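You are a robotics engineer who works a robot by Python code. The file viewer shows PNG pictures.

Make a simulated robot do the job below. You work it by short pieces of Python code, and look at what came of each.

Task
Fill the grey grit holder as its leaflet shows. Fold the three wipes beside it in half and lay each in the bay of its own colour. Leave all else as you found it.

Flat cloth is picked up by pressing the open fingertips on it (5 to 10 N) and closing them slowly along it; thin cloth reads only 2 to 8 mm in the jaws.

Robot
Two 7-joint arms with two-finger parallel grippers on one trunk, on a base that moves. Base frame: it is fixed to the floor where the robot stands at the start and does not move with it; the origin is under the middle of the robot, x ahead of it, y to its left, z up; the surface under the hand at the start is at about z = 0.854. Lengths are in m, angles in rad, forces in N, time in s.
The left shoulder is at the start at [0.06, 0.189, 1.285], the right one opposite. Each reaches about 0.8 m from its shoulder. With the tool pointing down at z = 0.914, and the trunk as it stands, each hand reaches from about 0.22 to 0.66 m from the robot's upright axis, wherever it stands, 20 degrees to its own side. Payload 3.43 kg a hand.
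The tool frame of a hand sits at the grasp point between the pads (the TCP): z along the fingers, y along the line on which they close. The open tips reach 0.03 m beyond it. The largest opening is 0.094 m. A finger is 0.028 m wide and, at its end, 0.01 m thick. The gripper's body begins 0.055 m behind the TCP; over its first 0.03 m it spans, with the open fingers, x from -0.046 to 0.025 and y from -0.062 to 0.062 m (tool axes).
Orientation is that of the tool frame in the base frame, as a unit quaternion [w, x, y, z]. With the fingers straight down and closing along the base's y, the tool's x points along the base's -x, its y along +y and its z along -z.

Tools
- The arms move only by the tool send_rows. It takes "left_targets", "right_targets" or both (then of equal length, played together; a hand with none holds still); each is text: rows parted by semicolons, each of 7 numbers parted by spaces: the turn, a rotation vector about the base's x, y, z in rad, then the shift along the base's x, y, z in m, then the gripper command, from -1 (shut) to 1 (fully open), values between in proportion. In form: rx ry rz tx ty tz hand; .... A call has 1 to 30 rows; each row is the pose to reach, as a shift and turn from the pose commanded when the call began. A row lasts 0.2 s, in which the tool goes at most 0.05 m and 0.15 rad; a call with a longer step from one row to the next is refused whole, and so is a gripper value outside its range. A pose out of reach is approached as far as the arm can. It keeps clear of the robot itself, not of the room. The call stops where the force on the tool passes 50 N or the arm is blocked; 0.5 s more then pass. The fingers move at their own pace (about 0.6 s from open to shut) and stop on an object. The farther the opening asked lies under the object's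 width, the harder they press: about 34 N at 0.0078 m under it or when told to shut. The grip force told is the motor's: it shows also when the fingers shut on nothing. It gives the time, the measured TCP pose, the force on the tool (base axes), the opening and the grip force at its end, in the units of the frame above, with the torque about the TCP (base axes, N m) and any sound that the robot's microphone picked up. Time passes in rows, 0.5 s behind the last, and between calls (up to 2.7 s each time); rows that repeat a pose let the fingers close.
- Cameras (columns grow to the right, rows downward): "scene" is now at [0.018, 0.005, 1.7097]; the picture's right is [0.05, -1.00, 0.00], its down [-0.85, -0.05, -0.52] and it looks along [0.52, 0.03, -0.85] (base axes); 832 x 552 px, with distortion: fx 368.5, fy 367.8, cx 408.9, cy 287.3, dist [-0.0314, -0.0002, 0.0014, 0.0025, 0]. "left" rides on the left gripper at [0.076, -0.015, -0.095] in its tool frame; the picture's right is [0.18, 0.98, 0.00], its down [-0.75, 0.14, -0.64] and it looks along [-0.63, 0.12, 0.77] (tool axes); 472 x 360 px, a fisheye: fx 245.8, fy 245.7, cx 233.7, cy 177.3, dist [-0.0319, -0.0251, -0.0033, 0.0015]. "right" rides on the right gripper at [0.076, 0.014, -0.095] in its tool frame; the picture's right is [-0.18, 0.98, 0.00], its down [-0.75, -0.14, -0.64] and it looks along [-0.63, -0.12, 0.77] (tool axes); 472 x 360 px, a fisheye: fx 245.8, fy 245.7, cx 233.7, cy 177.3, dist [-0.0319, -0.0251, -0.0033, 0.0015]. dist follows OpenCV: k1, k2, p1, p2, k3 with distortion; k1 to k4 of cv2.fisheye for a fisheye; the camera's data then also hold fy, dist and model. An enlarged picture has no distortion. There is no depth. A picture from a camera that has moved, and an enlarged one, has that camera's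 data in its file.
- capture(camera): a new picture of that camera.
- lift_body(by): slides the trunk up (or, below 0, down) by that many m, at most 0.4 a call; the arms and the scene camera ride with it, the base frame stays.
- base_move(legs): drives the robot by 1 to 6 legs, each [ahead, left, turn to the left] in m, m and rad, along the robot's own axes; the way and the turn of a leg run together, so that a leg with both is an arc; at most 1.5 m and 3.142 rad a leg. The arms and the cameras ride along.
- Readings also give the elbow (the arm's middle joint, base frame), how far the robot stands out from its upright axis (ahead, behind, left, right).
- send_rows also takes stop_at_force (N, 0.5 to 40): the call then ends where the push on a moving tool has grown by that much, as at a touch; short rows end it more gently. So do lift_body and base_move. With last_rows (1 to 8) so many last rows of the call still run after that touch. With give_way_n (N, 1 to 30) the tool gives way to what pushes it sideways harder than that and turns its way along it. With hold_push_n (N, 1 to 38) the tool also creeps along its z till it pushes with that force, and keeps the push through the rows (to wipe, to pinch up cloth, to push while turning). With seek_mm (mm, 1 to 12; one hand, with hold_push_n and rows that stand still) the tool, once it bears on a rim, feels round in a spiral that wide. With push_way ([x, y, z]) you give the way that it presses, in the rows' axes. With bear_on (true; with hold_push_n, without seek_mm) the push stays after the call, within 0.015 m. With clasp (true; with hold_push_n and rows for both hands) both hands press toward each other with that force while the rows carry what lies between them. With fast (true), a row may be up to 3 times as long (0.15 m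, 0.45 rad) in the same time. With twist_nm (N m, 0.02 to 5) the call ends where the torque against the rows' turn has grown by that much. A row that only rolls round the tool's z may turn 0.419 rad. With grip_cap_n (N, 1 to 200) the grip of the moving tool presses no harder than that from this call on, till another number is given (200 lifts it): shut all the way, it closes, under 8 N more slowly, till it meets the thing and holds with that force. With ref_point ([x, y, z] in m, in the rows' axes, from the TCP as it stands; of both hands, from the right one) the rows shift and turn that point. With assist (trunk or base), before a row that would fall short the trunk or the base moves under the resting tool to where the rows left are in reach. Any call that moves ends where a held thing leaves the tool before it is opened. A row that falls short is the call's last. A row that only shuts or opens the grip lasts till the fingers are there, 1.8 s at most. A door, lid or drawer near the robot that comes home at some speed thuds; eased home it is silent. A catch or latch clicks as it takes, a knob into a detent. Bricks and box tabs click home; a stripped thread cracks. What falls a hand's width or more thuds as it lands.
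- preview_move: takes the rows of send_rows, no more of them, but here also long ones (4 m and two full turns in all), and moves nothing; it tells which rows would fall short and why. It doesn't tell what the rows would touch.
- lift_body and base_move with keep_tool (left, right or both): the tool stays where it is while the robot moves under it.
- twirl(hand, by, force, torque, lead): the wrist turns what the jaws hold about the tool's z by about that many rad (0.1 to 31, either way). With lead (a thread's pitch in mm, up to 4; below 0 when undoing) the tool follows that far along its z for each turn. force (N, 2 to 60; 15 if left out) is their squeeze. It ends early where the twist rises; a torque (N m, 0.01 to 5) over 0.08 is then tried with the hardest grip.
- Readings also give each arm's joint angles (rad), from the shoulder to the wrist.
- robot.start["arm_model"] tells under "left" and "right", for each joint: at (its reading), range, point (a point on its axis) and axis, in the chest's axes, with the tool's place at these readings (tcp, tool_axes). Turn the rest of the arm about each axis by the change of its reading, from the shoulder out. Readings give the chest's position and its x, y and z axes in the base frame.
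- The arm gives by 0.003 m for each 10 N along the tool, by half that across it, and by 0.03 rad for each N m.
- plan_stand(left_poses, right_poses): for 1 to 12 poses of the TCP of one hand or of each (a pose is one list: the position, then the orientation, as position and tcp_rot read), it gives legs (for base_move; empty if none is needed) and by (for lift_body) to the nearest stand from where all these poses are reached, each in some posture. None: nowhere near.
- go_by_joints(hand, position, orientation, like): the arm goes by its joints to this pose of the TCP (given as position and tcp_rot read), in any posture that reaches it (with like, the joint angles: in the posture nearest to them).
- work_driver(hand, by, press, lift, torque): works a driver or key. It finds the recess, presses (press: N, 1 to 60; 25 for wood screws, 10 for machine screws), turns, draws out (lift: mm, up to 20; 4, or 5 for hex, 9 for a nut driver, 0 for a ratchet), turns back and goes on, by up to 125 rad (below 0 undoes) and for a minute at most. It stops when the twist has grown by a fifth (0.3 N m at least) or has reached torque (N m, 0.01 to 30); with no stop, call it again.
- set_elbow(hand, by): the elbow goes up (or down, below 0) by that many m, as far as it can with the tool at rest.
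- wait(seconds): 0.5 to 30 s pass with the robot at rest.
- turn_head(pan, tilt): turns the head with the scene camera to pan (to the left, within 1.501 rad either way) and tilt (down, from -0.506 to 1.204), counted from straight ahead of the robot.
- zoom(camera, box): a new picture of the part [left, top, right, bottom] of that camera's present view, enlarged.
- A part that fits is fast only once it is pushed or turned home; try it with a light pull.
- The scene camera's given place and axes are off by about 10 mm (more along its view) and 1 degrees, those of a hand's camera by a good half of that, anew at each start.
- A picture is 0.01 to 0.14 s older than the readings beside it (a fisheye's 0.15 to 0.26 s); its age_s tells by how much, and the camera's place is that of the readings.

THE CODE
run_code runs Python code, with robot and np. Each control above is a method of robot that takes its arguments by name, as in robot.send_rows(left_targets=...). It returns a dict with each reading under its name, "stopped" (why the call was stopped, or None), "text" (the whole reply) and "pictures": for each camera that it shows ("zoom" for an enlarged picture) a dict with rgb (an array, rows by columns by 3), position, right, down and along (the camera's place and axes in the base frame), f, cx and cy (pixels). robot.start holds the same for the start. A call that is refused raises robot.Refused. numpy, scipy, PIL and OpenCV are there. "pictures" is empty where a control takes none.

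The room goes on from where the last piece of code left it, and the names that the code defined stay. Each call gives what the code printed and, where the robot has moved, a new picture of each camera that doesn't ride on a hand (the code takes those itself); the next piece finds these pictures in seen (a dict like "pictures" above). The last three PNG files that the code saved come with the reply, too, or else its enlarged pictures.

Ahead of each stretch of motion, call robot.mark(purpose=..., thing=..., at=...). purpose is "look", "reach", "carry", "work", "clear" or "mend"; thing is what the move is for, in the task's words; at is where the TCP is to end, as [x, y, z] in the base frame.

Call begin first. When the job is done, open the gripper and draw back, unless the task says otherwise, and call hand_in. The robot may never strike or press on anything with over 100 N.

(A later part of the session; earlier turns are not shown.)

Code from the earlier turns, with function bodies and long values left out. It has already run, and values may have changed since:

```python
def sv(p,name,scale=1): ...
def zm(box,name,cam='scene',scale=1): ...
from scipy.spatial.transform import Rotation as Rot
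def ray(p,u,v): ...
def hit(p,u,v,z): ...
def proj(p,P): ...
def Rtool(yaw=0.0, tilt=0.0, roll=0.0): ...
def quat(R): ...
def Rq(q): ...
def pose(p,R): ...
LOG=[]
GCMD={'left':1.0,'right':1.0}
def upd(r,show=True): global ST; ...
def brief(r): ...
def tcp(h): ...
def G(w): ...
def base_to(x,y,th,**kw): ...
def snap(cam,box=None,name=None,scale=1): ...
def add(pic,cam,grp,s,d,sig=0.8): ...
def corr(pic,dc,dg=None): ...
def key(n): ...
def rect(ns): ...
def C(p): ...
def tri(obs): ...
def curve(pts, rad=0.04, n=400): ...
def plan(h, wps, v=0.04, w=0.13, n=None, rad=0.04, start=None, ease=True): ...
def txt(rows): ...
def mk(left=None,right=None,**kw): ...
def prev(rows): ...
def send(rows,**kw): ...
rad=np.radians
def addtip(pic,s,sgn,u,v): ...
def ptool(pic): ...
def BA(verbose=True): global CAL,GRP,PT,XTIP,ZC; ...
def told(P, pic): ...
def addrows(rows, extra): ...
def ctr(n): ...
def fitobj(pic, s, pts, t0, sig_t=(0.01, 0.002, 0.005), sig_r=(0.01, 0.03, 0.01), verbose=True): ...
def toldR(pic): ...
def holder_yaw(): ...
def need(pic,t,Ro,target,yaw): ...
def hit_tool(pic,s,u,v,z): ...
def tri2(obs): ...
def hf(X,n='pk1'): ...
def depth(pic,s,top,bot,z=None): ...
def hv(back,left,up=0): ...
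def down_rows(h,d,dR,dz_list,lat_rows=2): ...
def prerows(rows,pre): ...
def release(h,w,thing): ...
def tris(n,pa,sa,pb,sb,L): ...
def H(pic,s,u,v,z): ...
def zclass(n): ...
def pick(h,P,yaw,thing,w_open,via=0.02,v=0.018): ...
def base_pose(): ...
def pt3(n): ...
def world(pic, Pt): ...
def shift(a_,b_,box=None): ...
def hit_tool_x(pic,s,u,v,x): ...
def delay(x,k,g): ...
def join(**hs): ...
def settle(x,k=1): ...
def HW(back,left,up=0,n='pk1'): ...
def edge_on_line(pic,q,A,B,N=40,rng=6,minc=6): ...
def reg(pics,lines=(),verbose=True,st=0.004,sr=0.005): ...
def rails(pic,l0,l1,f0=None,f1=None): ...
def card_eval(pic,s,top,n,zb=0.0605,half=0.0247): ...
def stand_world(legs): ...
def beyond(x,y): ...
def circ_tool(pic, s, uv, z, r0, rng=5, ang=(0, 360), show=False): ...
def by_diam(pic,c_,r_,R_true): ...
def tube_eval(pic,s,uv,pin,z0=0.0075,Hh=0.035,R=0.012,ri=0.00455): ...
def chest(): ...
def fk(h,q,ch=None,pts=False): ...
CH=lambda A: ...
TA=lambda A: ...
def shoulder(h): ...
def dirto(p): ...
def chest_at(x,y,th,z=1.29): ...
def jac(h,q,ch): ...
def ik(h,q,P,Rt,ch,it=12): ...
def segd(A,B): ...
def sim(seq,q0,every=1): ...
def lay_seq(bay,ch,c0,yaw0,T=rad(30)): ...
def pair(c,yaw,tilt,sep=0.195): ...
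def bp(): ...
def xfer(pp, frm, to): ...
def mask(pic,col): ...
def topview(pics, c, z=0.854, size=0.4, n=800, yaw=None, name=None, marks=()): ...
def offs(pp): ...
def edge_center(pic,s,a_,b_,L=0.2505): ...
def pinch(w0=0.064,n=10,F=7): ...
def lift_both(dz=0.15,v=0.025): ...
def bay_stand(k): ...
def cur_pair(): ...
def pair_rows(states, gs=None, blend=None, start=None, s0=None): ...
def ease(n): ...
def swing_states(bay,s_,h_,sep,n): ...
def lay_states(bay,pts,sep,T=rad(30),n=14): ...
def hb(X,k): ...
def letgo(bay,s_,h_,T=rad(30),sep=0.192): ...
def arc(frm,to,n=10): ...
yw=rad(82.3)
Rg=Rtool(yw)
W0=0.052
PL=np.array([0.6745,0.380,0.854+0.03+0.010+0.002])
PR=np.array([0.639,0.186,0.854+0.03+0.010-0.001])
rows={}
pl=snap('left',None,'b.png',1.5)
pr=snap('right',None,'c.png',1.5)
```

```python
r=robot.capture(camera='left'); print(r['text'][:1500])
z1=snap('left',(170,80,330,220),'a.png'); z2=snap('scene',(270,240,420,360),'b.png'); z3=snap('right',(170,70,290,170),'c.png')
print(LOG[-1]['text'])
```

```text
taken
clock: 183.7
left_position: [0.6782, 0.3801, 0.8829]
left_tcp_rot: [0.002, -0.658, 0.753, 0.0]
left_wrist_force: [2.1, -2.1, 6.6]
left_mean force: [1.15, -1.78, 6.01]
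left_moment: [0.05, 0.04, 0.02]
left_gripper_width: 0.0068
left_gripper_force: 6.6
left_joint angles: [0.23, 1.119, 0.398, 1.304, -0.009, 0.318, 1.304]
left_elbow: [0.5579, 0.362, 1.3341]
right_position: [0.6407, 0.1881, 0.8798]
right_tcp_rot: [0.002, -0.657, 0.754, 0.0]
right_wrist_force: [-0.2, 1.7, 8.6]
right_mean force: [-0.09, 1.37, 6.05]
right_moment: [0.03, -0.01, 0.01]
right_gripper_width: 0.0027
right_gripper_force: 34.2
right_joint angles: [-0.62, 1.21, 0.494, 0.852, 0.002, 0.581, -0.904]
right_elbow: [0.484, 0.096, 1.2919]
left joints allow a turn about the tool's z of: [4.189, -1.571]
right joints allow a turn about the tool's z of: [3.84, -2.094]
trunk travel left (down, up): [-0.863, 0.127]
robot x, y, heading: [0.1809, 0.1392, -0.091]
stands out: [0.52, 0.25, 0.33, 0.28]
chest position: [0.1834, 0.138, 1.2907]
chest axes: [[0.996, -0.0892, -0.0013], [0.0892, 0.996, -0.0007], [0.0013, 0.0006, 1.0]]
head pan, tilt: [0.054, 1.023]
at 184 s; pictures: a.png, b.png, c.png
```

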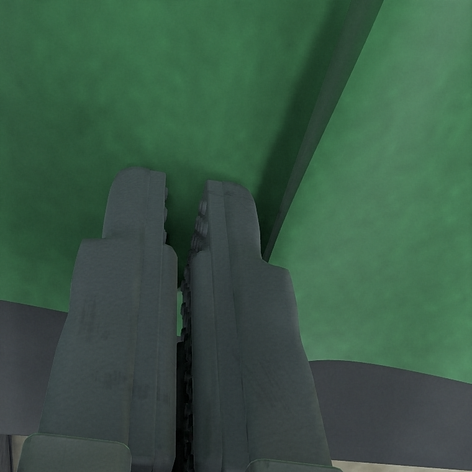

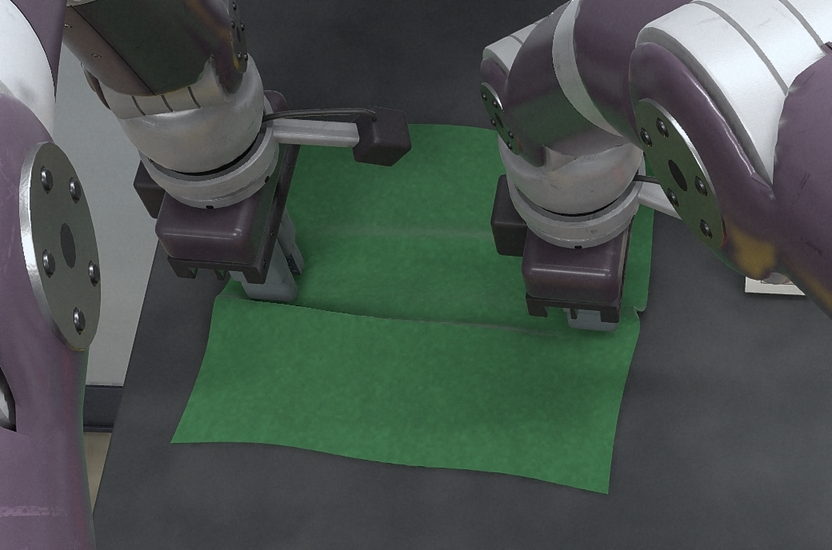

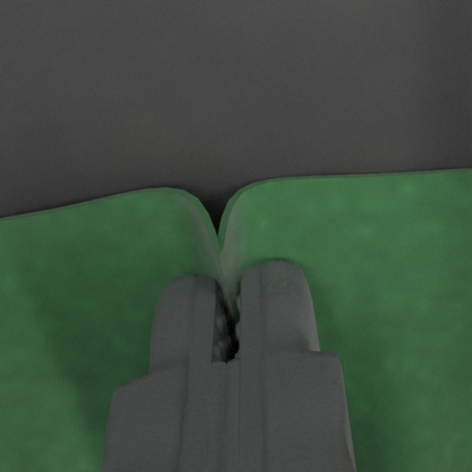

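```python
pl=snap('left',None,'a.png',2); pr=snap('right',None,'b.png',2)
f=2/1.5
edge_center(pl,1.5,(105,240),(533,305)); edge_center(pr,1.5,(117,211),(588,145))
p_,R_=ptool(pl)
for u,v in [(400,222),(425,160),(450,80),(458,20)]:
    print((u,v),(hit_tool(pl,1.5,u,v,p_[2]-0.854)*1000).round(1))
for hgt in (0.010,0.015,0.02):
    print(hgt,[(hit_tool(pl,1.5,u,v,p_[2]-0.854-hgt)*1000).round(1) for u,v in [(402,228),(430,165),(462,80),(480,5)]])
print([np.round(H(z2,1,u,v,0.854),4) for u,v in [(172,442),(608,493)]])
print([np.round(H(z2,1,u,v,0.866),4) for u,v in [(220,294),(300,307),(400,320),(500,328),(560,334)]])
```

```text
left corners [ -31.6 -118.    28.9] [-35.  104.1  28.9] len 0.2221 mid y -6.8
right corners [  29.4 -108.9   25.8] [ 23.4 108.7  25.8] len 0.2177 mid y -0.7
(400, 222) [-0.2 19.5 28.9]
(425, 160) [27.9 21.9 28.9]
(450, 80) [59.6 22.6 28.9]
(458, 20) [81.9 20.1 28.9]
0.01 [array([ 3.4, 18.3, 18.9]), array([30.2, 21.2, 18.9]), array([61.9, 23.5, 18.9]), array([88.9, 22.9, 18.9])]
0.015 [array([ 6.5, 16.9, 13.9]), array([32.2, 19.7, 13.9]), array([62.4, 21.8, 13.9]), array([88.2, 21.3, 13.9])]
0.02 [array([ 9.7, 15.5,  8.9]), array([34.1, 18.2,  8.9]), array([62.9, 20.2,  8.9]), array([87.6, 19.7,  8.9])]
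[array([0.5725, 0.4298, 0.854 ]), array([0.531 , 0.1847, 0.854 ])]
[array([0.6593, 0.4088, 0.866 ]), array([0.6486, 0.3614, 0.866 ]), array([0.6374, 0.3029, 0.866 ]), array([0.6296, 0.245 , 0.866 ]), array([0.6242, 0.2105, 0.866 ])]
at 184 s; pictures: a.png, b.png
```

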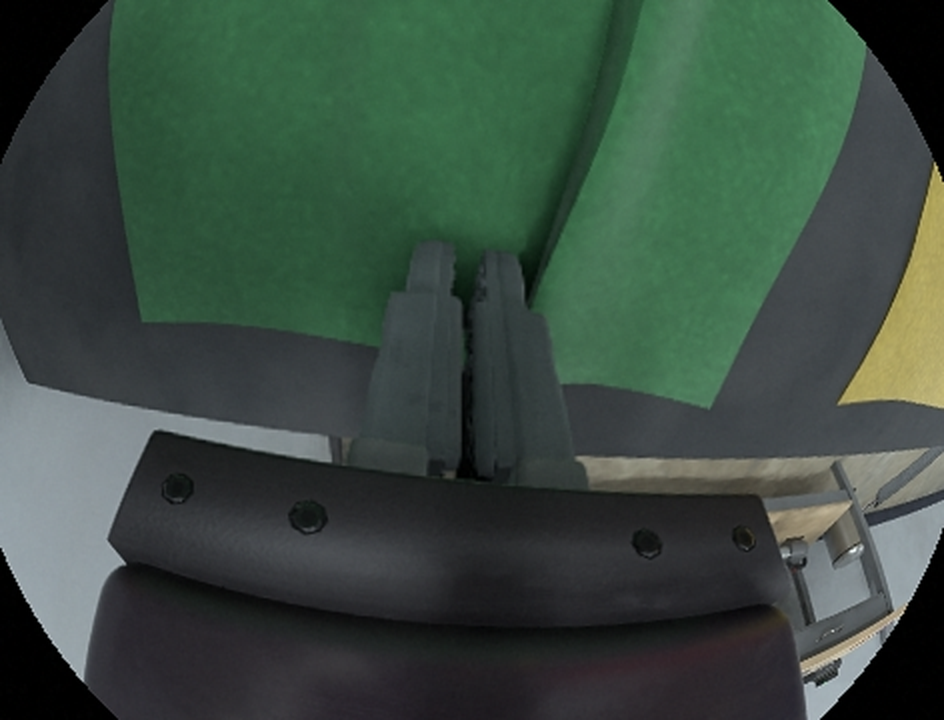

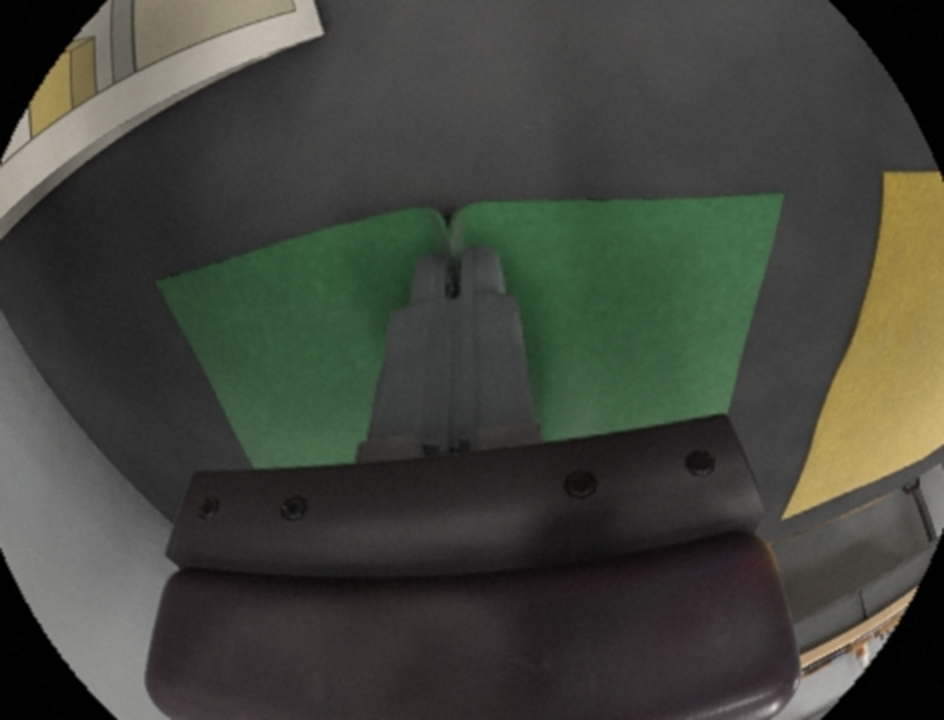

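```python
p_,R_=tcp('left'); d=-R_[:,1]*0.033; d[2]=0
x=np.array([[0,0,-rad(5)*t,*(d*t),-1] for t in ease(6)]); x=settle(x)
robot.mark(purpose='mend',thing='green wipe',at=list(p_+d))
if prev({'left':x}):
    r=send({'left':x},hold_push_n=5)
    pl=snap('left',None,'a.png',1.5); pr=snap('right',None,'b.png',1.5); z2=snap('scene',(270,240,420,360),'c.png')
```

```text
rows 7 every row is in reach
t=185.4 stopped=None
 left p=[0.7077 0.3745 0.8831] yaw=77.4 z=[-0.005 -0.007 -1.   ] F=[-5.2 -3.9  6.1] M=[-0.03  0.18  0.09] w=0.0019 gf=33.8
 right p=[0.6407 0.1882 0.8799] yaw=82.1 z=[ 0.005  0.004 -1.   ] F=[0.2 2.6 7.5] M=[0.06 0.   0.01] w=0.0027 gf=34.7
  left joints allow a turn about the tool's z of: [4.189, -1.745]
at 185 s; pictures: scene, a.png, b.png, c.png
```

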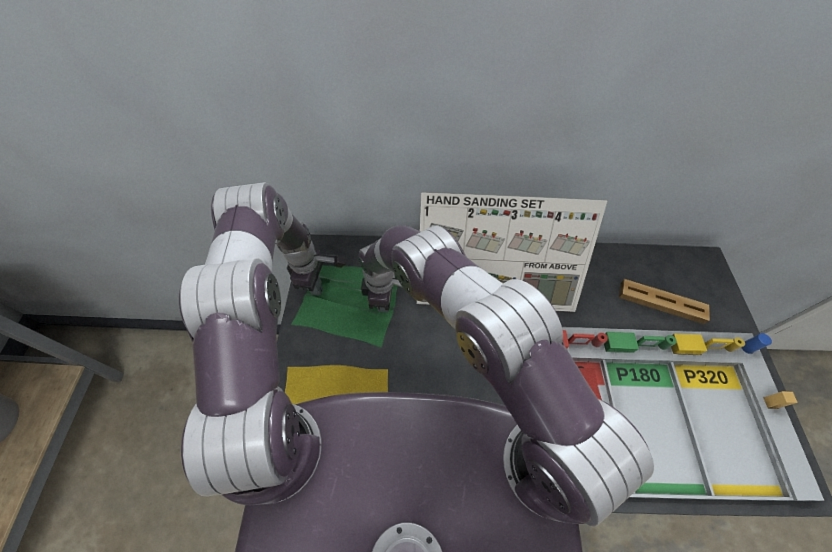

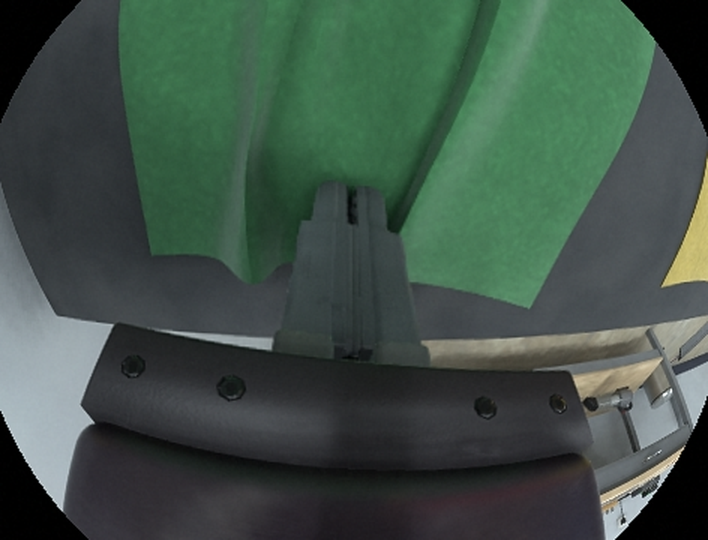

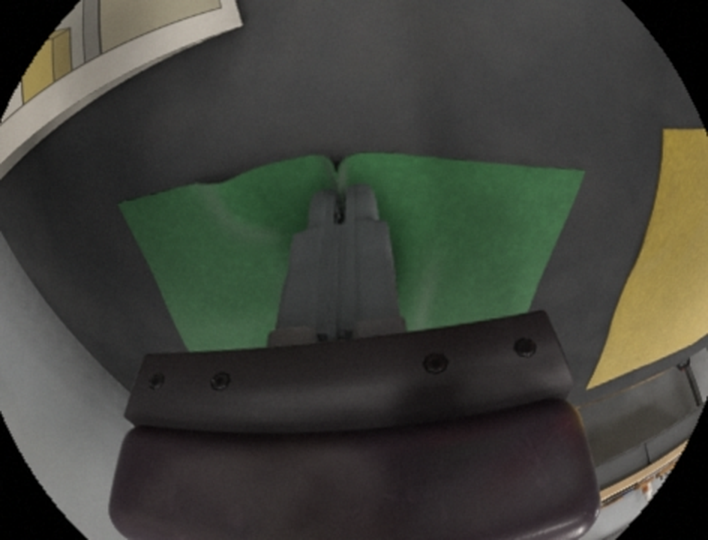

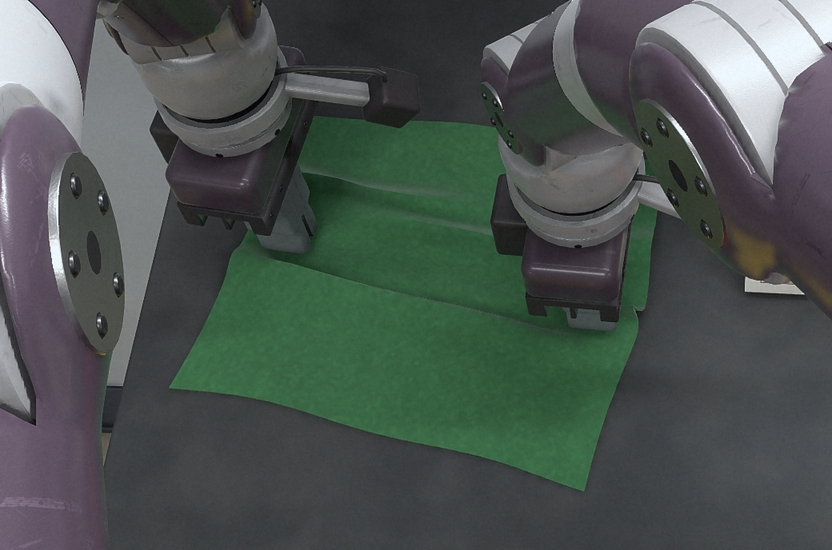

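```python
z1=snap('left',(190,100,290,190),'a.png',1.8); z2=snap('scene',(295,270,345,310),'b.png')
ws=[(l['clock'],l.get('left_gripper_width'),l.get('left_gripper_force'),l.get('right_gripper_width'),l.get('right_gripper_force')) for l in LOG if min(l.get('left_gripper_width',1),l.get('right_gripper_width',1))<0.005]
print(ws)
```

```text
[(154.7, 0.0023, 29.5, 0.0027, 34.0), (156.8, 0.0023, 28.8, 0.0027, 33.9), (159.6, 0.0023, 29.2, 0.0027, 33.9), (162.5, 0.0023, 28.2, 0.0027, 33.8), (166.9, 0.0023, 28.9, 0.0027, 34.0), (183.7, 0.0068, 6.6, 0.0027, 34.2), (185.4, 0.0019, 33.8, 0.0027, 34.7)]
at 185 s; pictures: a.png, b.png
```

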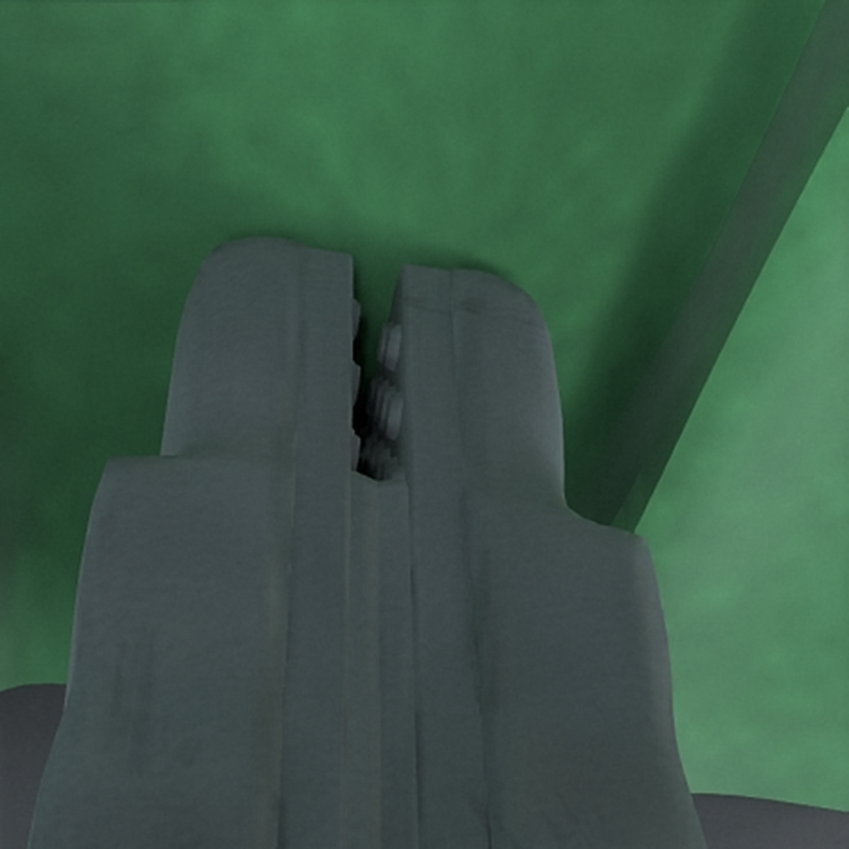

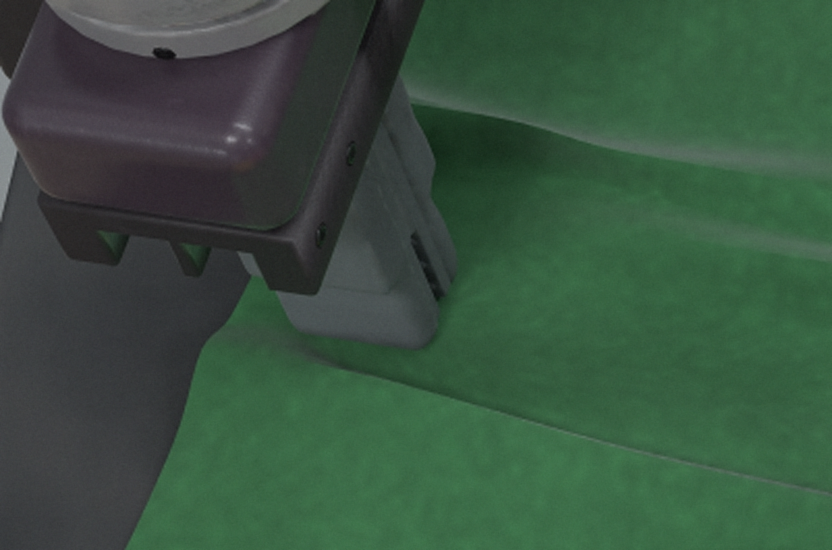

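```python
pl=snap('left',None,'a.png',1.5)
edge_center(pl,1.5,(150,253),(530,308))
p_,R_=ptool(pl)
print('crest',[(hit_tool(pl,1.5,u,v,p_[2]-0.854-0.009)*1000).round(1) for u,v in [(403,230),(435,165),(475,85),(498,10)]])
print('far ridge',[(hit_tool(pl,1.5,u,v,p_[2]-0.854-0.014)*1000).round(1) for u,v in [(246,282),(240,200),(248,100),(255,20)]])
print('far feet',[(hit_tool(pl,1.5,u,v,p_[2]-0.854)*1000).round(1) for u,v in [(215,257),(288,264)]])
im,g=topview(pl,(0.68,0.30),name='b.png')
```

```text
left corners [-35.9 -91.1  29.1] [-38.  103.9  29.1] len 0.1950 mid y 6.6
crest [array([ 1.6, 19.2, 20.1]), array([29.9, 23.3, 20.1]), array([61.3, 28.5, 20.1]), array([89.7, 29.4, 20.1])]
far ridge [array([-31.5, -38.8,  15.1]), array([  7.3, -41.2,  15.1]), array([ 43.8, -40.3,  15.1]), array([ 69.9, -41.1,  15.1])]
far feet [array([-32.4, -56.6,  29.1]), array([-30.4, -22.9,  29.1])]
at 185 s; pictures: a.png, b.png
```

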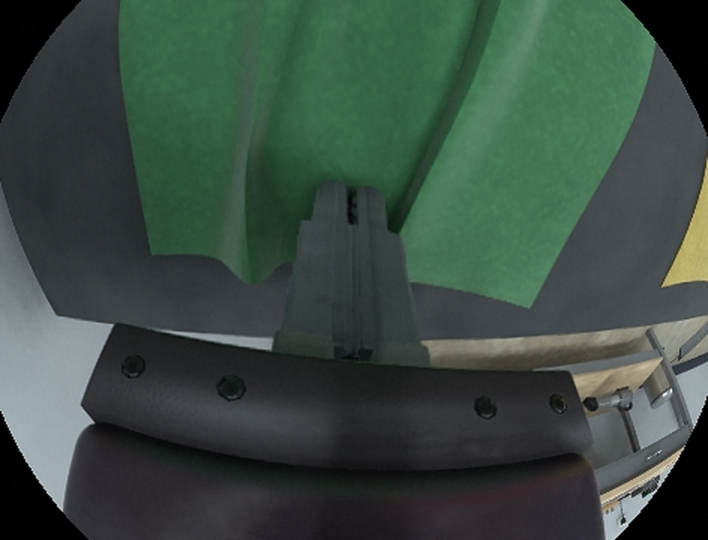

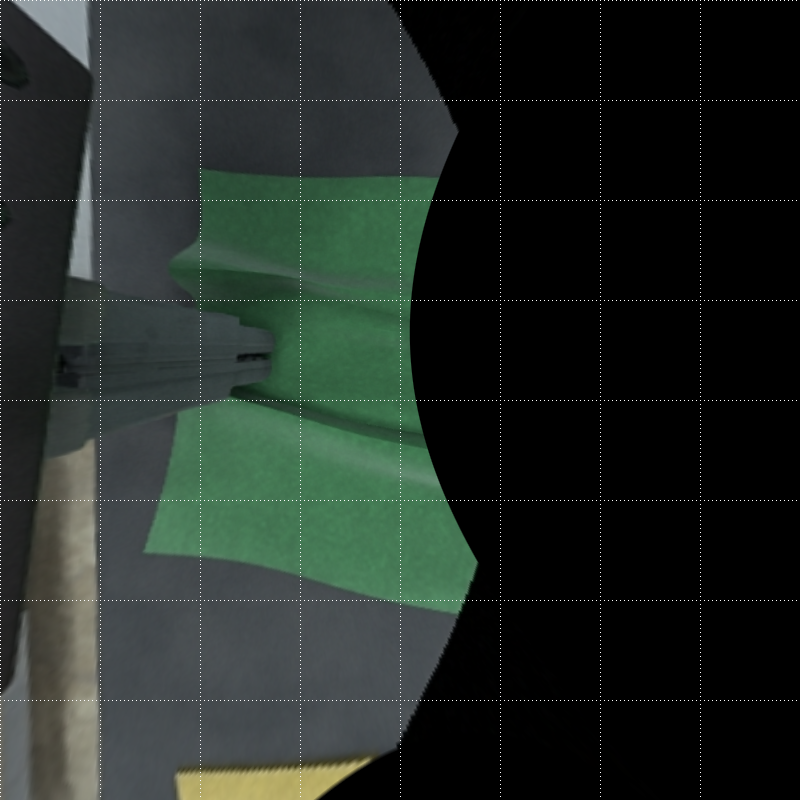

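```python
p0,R0l=tcp('left'); yaw0=np.arctan2(-R0l[1,0],-R0l[0,0]); print(np.degrees(yaw0))
Rl=Rtool(yaw0+rad(3)); ty=Rtool(yaw0)[:,1]; tx=Rtool(yaw0)[:,0]
pc=p0+ty*0.039+tx*0.001; 
pa=p0+[0,0,0.024]; pb=pc+[0,0,0.026]; pd=pc+[0,0,0.004]
x=plan('left',[(pa,Rtool(yaw0),G(0.004)),(pb,Rl,G(0.058)),(pd,None,None)],v=0.016,rad=0.012); x=settle(x)
print(x.round(4))
robot.mark(purpose='mend',thing='green wipe',at=list(pd))
if prev({'left':x}):
    r=send({'left':x})
    pl=snap('left',None,'a.png',1.5); z2=snap('scene',(270,240,420,360),'c.png')
```

```text
77.40988072518587
[[ 0.002  -0.0015  0.      0.      0.      0.0074 -0.9739]
 [ 0.0052 -0.0039  0.     -0.0015  0.0003  0.0191 -0.9328]
 [ 0.0066 -0.0049  0.0175 -0.0128  0.0025  0.0247 -0.532 ]
 [ 0.0067 -0.0049  0.0354 -0.0259  0.0051  0.0254 -0.1387]
 [ 0.0067 -0.0048  0.0524 -0.0372  0.0073  0.0206  0.234 ]
 [ 0.0067 -0.0048  0.0524 -0.0383  0.0075  0.01    0.234 ]
 [ 0.0067 -0.0048  0.0524 -0.0383  0.0075  0.004   0.234 ]
 [ 0.0067 -0.0048  0.0524 -0.0383  0.0075  0.004   0.234 ]]
rows 8 every row is in reach
t=187.0 stopped=None
 left p=[0.6712 0.3836 0.8859] yaw=80.2 z=[ 0.007  0.004 -1.   ] F=[-0.1 -0.3  0.2] M=[ 0.08 -0.02 -0.01] w=0.0585 gf=0.0
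 right p=[0.6407 0.1882 0.8799] yaw=82.1 z=[ 0.002  0.001 -1.   ] F=[0.1 0.9 8.1] M=[0.03 0.   0.  ] w=0.0027 gf=33.8
  left joints allow a turn about the tool's z of: [4.189, -1.745]
at 187 s; pictures: scene, a.png, c.png
```

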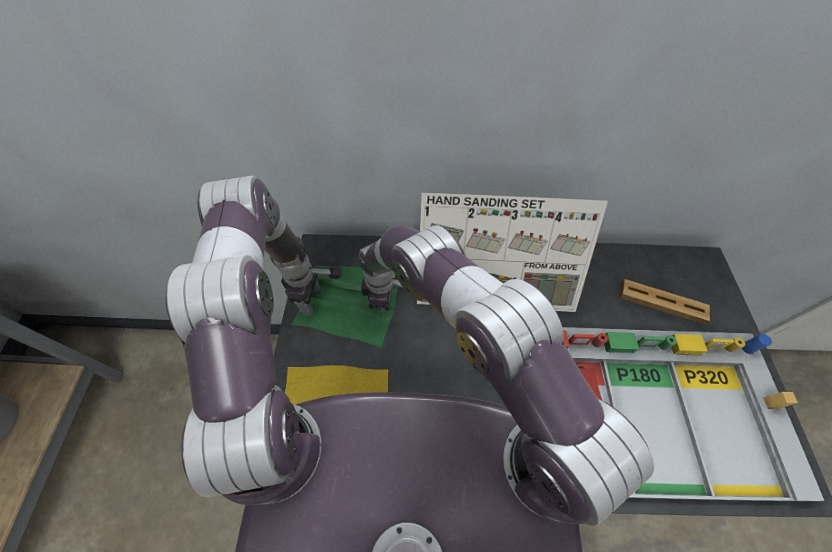

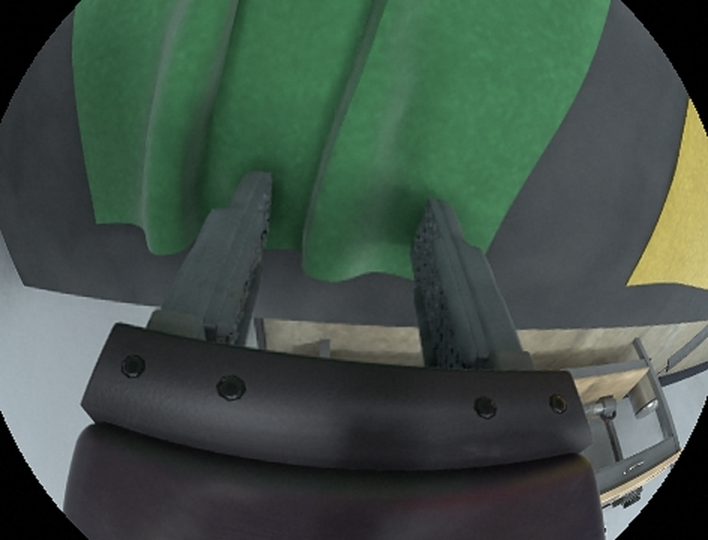

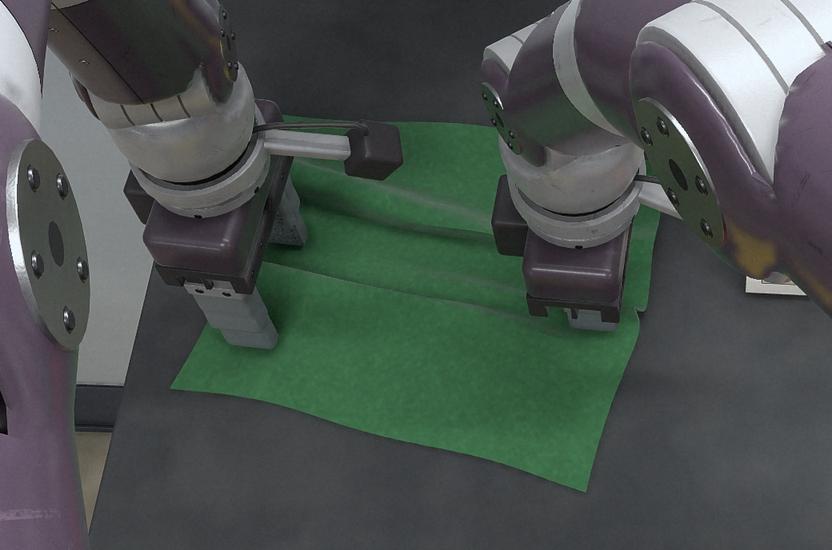

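```python
p0,R0l=tcp('left'); ty=R0l[:,1].copy(); tx=R0l[:,0].copy(); ty[2]=0; tx[2]=0
L=[[0,0,0,0,0,0,GCMD['left']]]*1
for t in ease(9):
    d=ty*0.0415*t+tx*0.009*t*t
    L.append([0,0,rad(12)*t,*d,G(0.058+0.033*t)])
x=settle(np.array(L))
robot.mark(purpose='mend',thing='green wipe',at=list(p0+x[-1,3:6]))
if prev({'left':x}):
    r=send({'left':x},hold_push_n=6)
    pl=snap('left',None,'a.png',1.5); pr=snap('right',None,'b.png',1.5); z2=snap('scene',(270,240,420,360),'c.png')
```

```text
rows 11 every row is in reach
t=189.7 stopped=None
 left p=[0.6315 0.3824 0.8826] yaw=92.1 z=[ 0.008  0.011 -1.   ] F=[3.7 2.2 5. ] M=[ 0.07  0.   -0.05] w=0.0912 gf=0.0
 right p=[0.6407 0.1882 0.8799] yaw=82.1 z=[ 0.002  0.001 -1.   ] F=[-0.3  0.6  8.8] M=[0.03 0.   0.  ] w=0.0027 gf=34.0
  left joints allow a turn about the tool's z of: [4.538, -1.571]
at 190 s; pictures: scene, a.png, b.png, c.png
```

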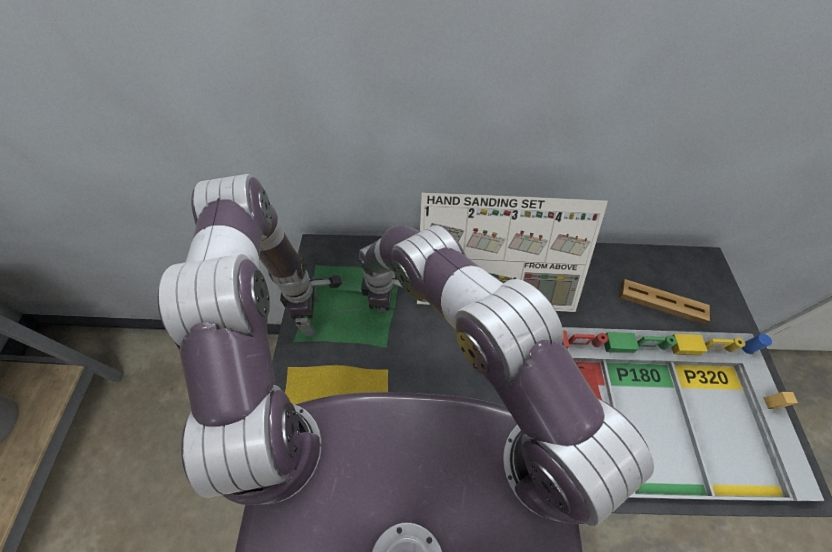

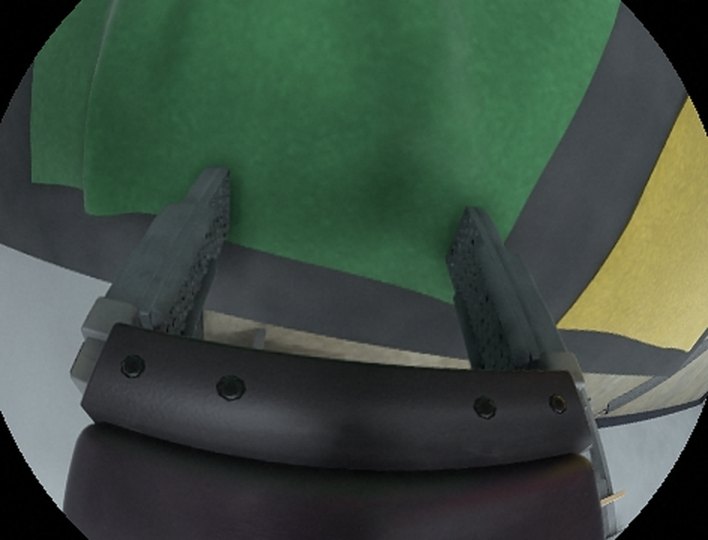

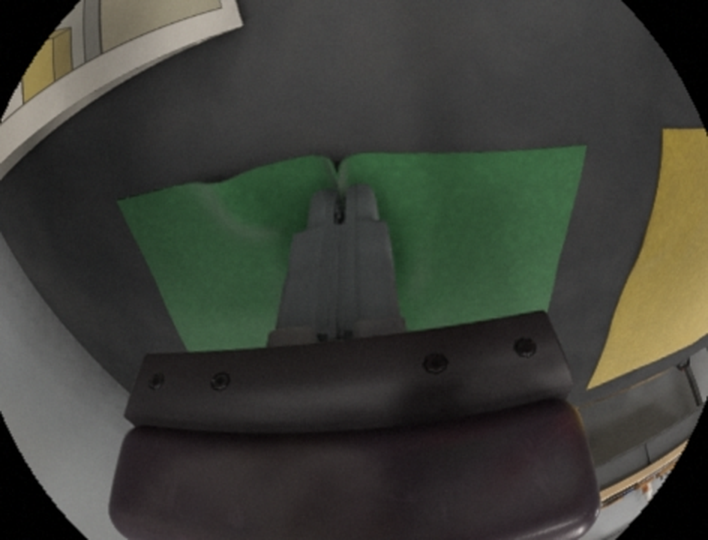

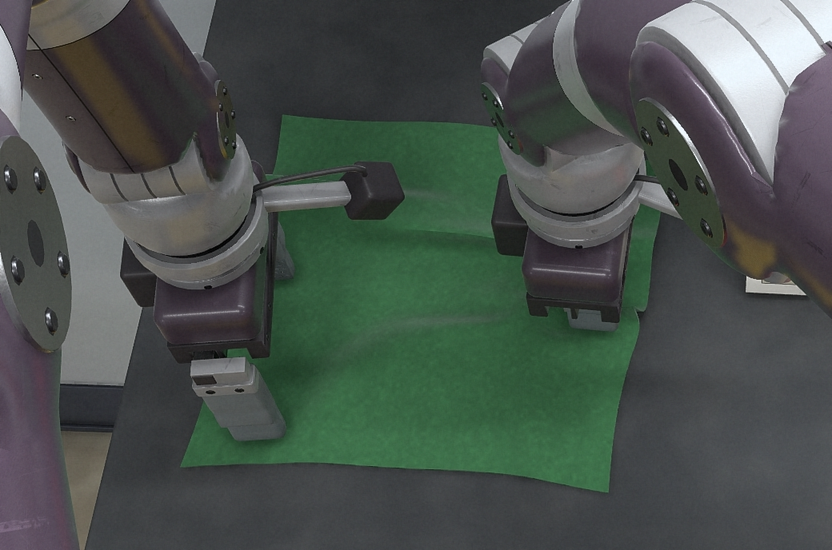

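```python
print('scene corners',[np.round(H(z2,1,u,v,0.854),4) for u,v in [(181,466),(609,492),(283,115)]])
print('left cam far corner',np.round(H(pl,1.5,32,182,0.854),4),'edge',[np.round(H(pl,1.5,u,v,0.854),4) for u,v in [(82,189),(155,214),(232,240),(340,270),(452,301)]],'near edge',[np.round(H(pl,1.5,u,v,0.854),4) for u,v in [(507,243),(570,130)]])
im,g=topview(pl,(0.67,0.30),name='a.png'); im,g=topview(z2,(0.67,0.30),name='b.png')
```

```text
scene corners [array([0.5578, 0.4234, 0.854 ]), array([0.5317, 0.1847, 0.854 ]), array([0.7917, 0.3866, 0.854 ])]
left cam far corner [0.8009 0.3894 0.854 ] edge [array([0.7589, 0.3904, 0.854 ]), array([0.7162, 0.3984, 0.854 ]), array([0.6792, 0.4054, 0.854 ]), array([0.6308, 0.4116, 0.854 ]), array([0.5741, 0.419 , 0.854 ])] near edge [array([0.5628, 0.3802, 0.854 ]), array([0.5588, 0.3225, 0.854 ])]
at 190 s; pictures: a.png, b.png
```

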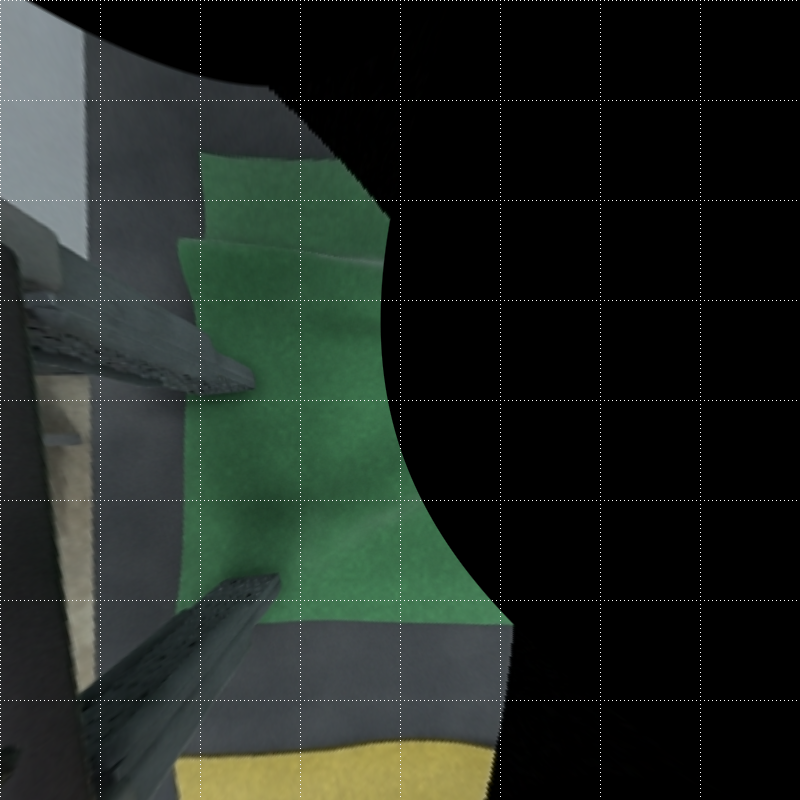

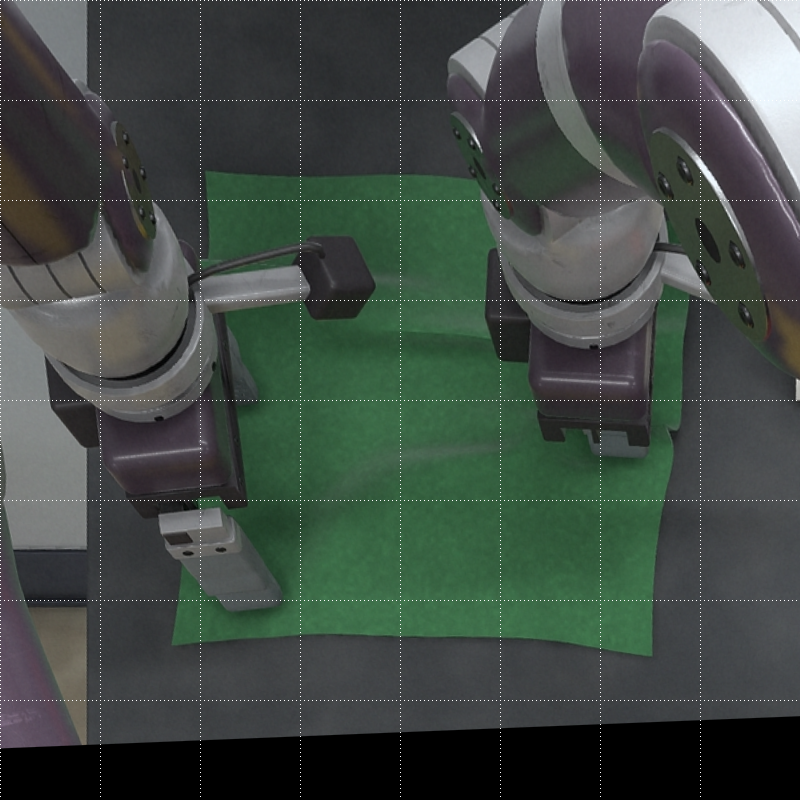

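```python
p0,R0l=tcp('left'); q0,R0r=tcp('right')
Rl=Rtool(rad(80)); PL=np.array([0.684,0.374,0.8925])
rows=mk(left=[(p0+[0,0,0.02],None,None),(PL+[0,0,0.016],Rl,G(0.066)),(PL,None,None)],right=[(q0+[0,0.001,0.026],None,None)],v=0.018,rad=0.012)
rows={h:settle(x) for h,x in rows.items()}
print(rows['left'].round(3))
robot.mark(purpose='mend',thing='green wipe',at=list(PL))
if prev(rows):
    r=send(rows)
    pl=snap('left',None,'a.png',1.5); pr=snap('right',None,'b.png',1.5); z2=snap('scene',(270,240,420,360),'c.png')
```

```text
[[ 0.     0.     0.     0.     0.     0.01   0.936]
 [-0.001  0.001 -0.026  0.009 -0.001  0.021  0.872]
 [-0.005  0.005 -0.104  0.026 -0.004  0.023  0.674]
 [-0.009  0.008 -0.18   0.043 -0.007  0.025  0.483]
 [-0.011  0.009 -0.211  0.053 -0.008  0.018  0.404]
 [-0.011  0.009 -0.211  0.053 -0.008  0.01   0.404]
 [-0.011  0.009 -0.211  0.053 -0.008  0.01   0.404]]
rows 7 every row is in reach
t=191.3 stopped=None
 left p=[0.6822 0.3732 0.8903] yaw=80.2 z=[-0.009 -0.008 -1.   ] F=[ 0.   0.  -0.1] M=[ 0.    0.   -0.01] w=0.0654 gf=0.1
 right p=[0.6397 0.1875 0.9023] yaw=82.1 z=[-0.    -0.003 -1.   ] F=[0.  0.3 0.2] M=[-0.04 -0.03  0.01] w=0.0023 gf=33.5
  left joints allow a turn about the tool's z of: [4.189, -1.745]
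  right joints allow a turn about the tool's z of: [3.84, -2.094]
at 191 s; pictures: scene, a.png, b.png, c.png
```

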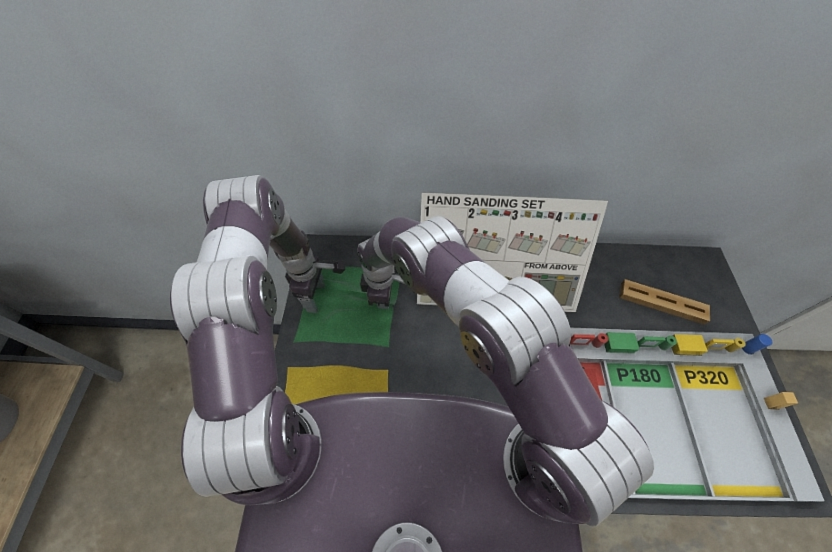

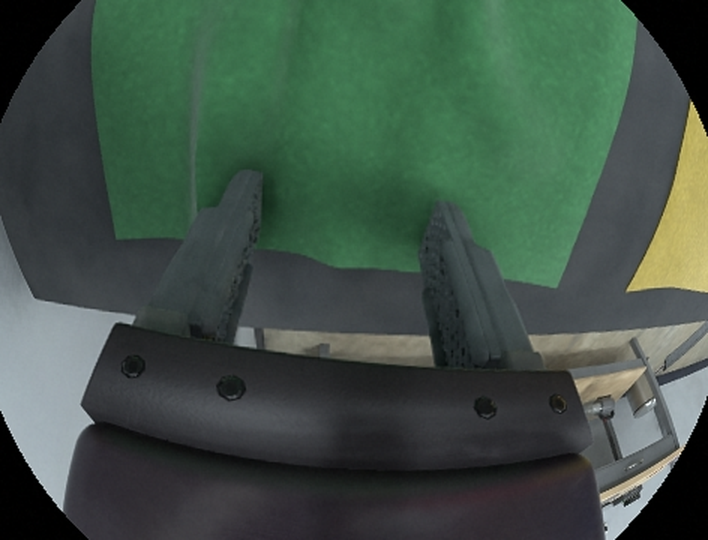

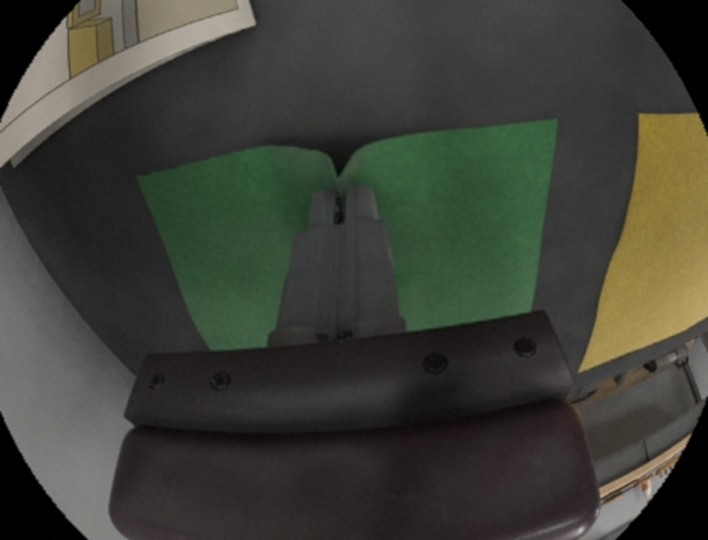

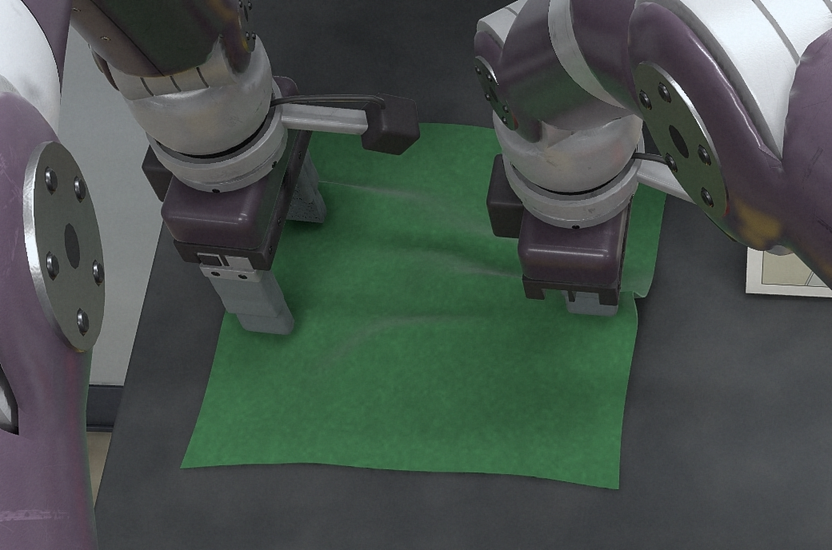

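```python
edge_center(pl,1.5,(116,239),(557,289))
p_,R_=ptool(pl)
print([(hit_tool(pl,1.5,u,v,p_[2]-0.854)*1000).round(1) for u,v in [(185,239),(265,251),(300,257),(340,268),(380,270),(418,273),(500,282)]])
```

```text
left corners [ -36.3 -116.2   36.3] [-27.9 121.1  36.3] len 0.2374 mid y 2.7
[array([-30.1, -74. ,  36.3]), array([-30.6, -34.5,  36.3]), array([-31.2, -18.2,  36.3]), array([-34.3,   0.7,  36.3]), array([-32.2,  19.2,  36.3]), array([-30.7,  37.5,  36.3]), array([-28.9,  82. ,  36.3])]
at 191 s; pictures: none, as the robot has not moved
```

```python
p_,R_=tcp('left'); d=R_[:,1]*(-0.0052); d[2]=-0.004
rv=Rot.from_matrix(Rtool(rad(80))@R_.T).as_rotvec()*0.5
robot.mark(purpose='work',thing='green wipe',at=list(p_+d))
send({'left':np.array([[*(rv*0.7),*(d*np.array([0.8,0.8,0.4])),GCMD['left']],[*rv,*d,GCMD['left']]])})
w0=0.066; n=11
gs=[G(w0)]*2+[G(w0*(1-(i+1)/n)) for i in range(n)]+[-1]
r=send({'left':np.array([[0,0,0,0,0,0,g_] for g_ in gs])},hold_push_n=8)
pl=snap('left',None,'a.png',1.5); z1=snap('left',(190,100,290,190),'b.png'); z2=snap('scene',(270,240,420,360),'c.png')
```

```text
t=192.0 stopped=None
 left p=[0.6875 0.3728 0.8863] yaw=80.2 z=[-0.003  0.    -1.   ] F=[ 0.2 -0.1 -0.4] M=[ 0.01  0.03 -0.01] w=0.0654 gf=0.1
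 right p=[0.6398 0.1875 0.9021] yaw=82.1 z=[-0.    -0.003 -1.   ] F=[0.  0.2 0.2] M=[-0.02 -0.02  0.01] w=0.0023 gf=33.3
  left joints allow a turn about the tool's z of: [4.189, -1.745]
t=201.8 stopped=None
 left p=[0.6881 0.3723 0.8827] yaw=80.3 z=[ 0.005  0.004 -1.   ] F=[-0.7 -0.4  8. ] M=[ 0.11 -0.02  0.  ] w=0.0084 gf=13.3
 right p=[0.6397 0.1877 0.9027] yaw=82.1 z=[-0.    -0.003 -1.   ] F=[0.1 0.  0.3] M=[-0.01 -0.01  0.01] w=0.0023 gf=33.5
  left_mean force: [0.33, -0.37, 7.66]
  right_mean force: [-0.05, 0.07, 0.27]
  left joints allow a turn about the tool's z of: [4.189, -1.745]
at 202 s; pictures: scene, a.png, b.png, c.png
```

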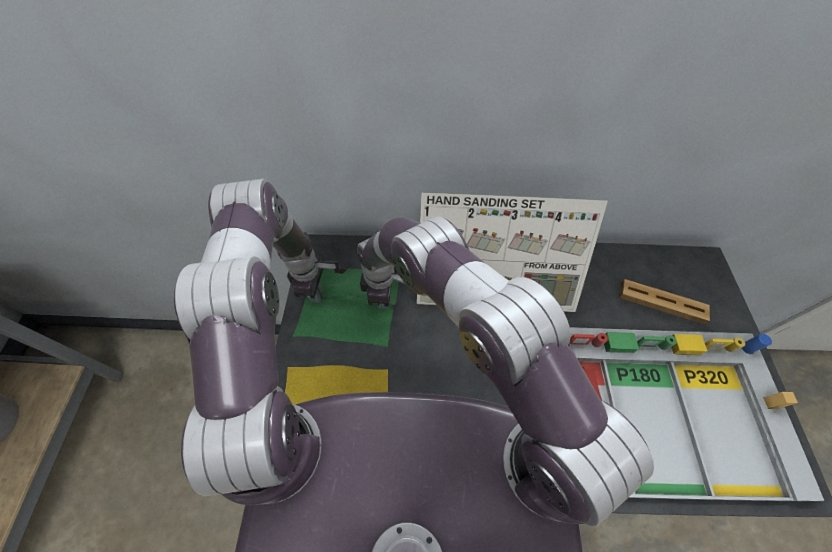

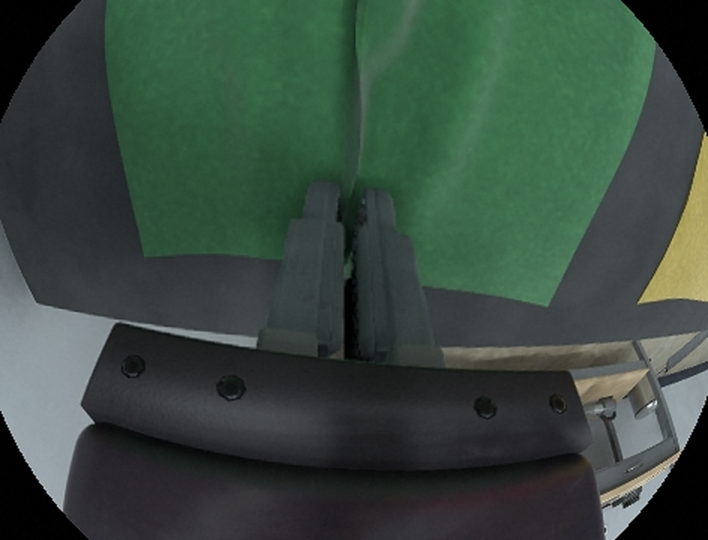

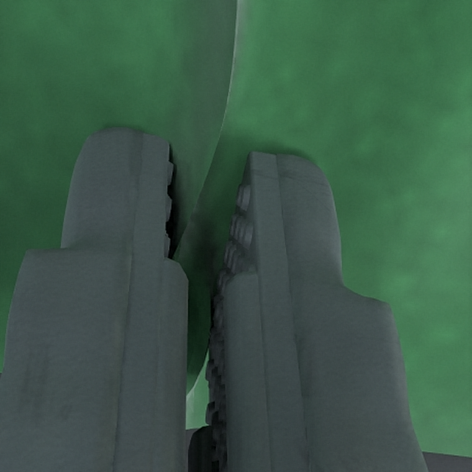

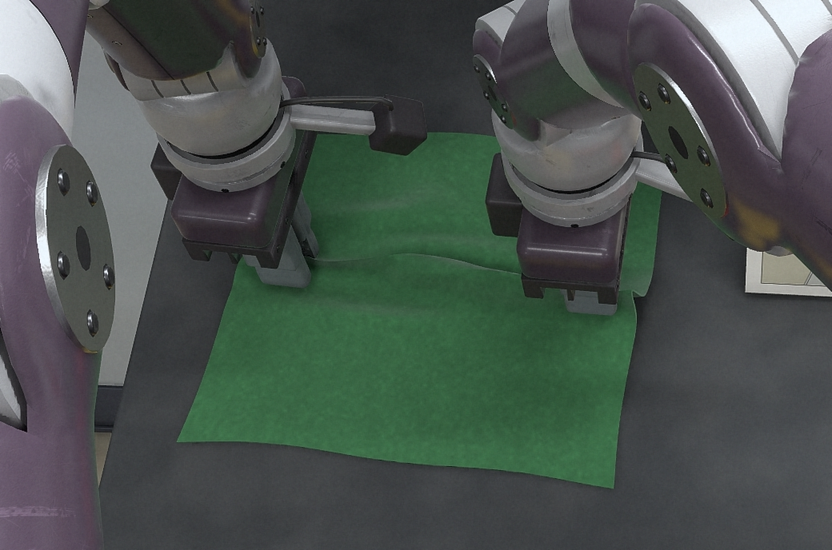

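```python
edge_center(pl,1.5,(143,256),(549,306))
print(cur_pair())
pr=snap('right',None,'b.png',1.5)
```

```text
left corners [-37.8 -95.   28.7] [-34.6 116.   28.7] len 0.2110 mid y 10.7
(array([0.664 , 0.28  , 0.8627]), np.float64(1.3139200730295708), np.float64(0.19107010920293568))
at 202 s; pictures: b.png
```

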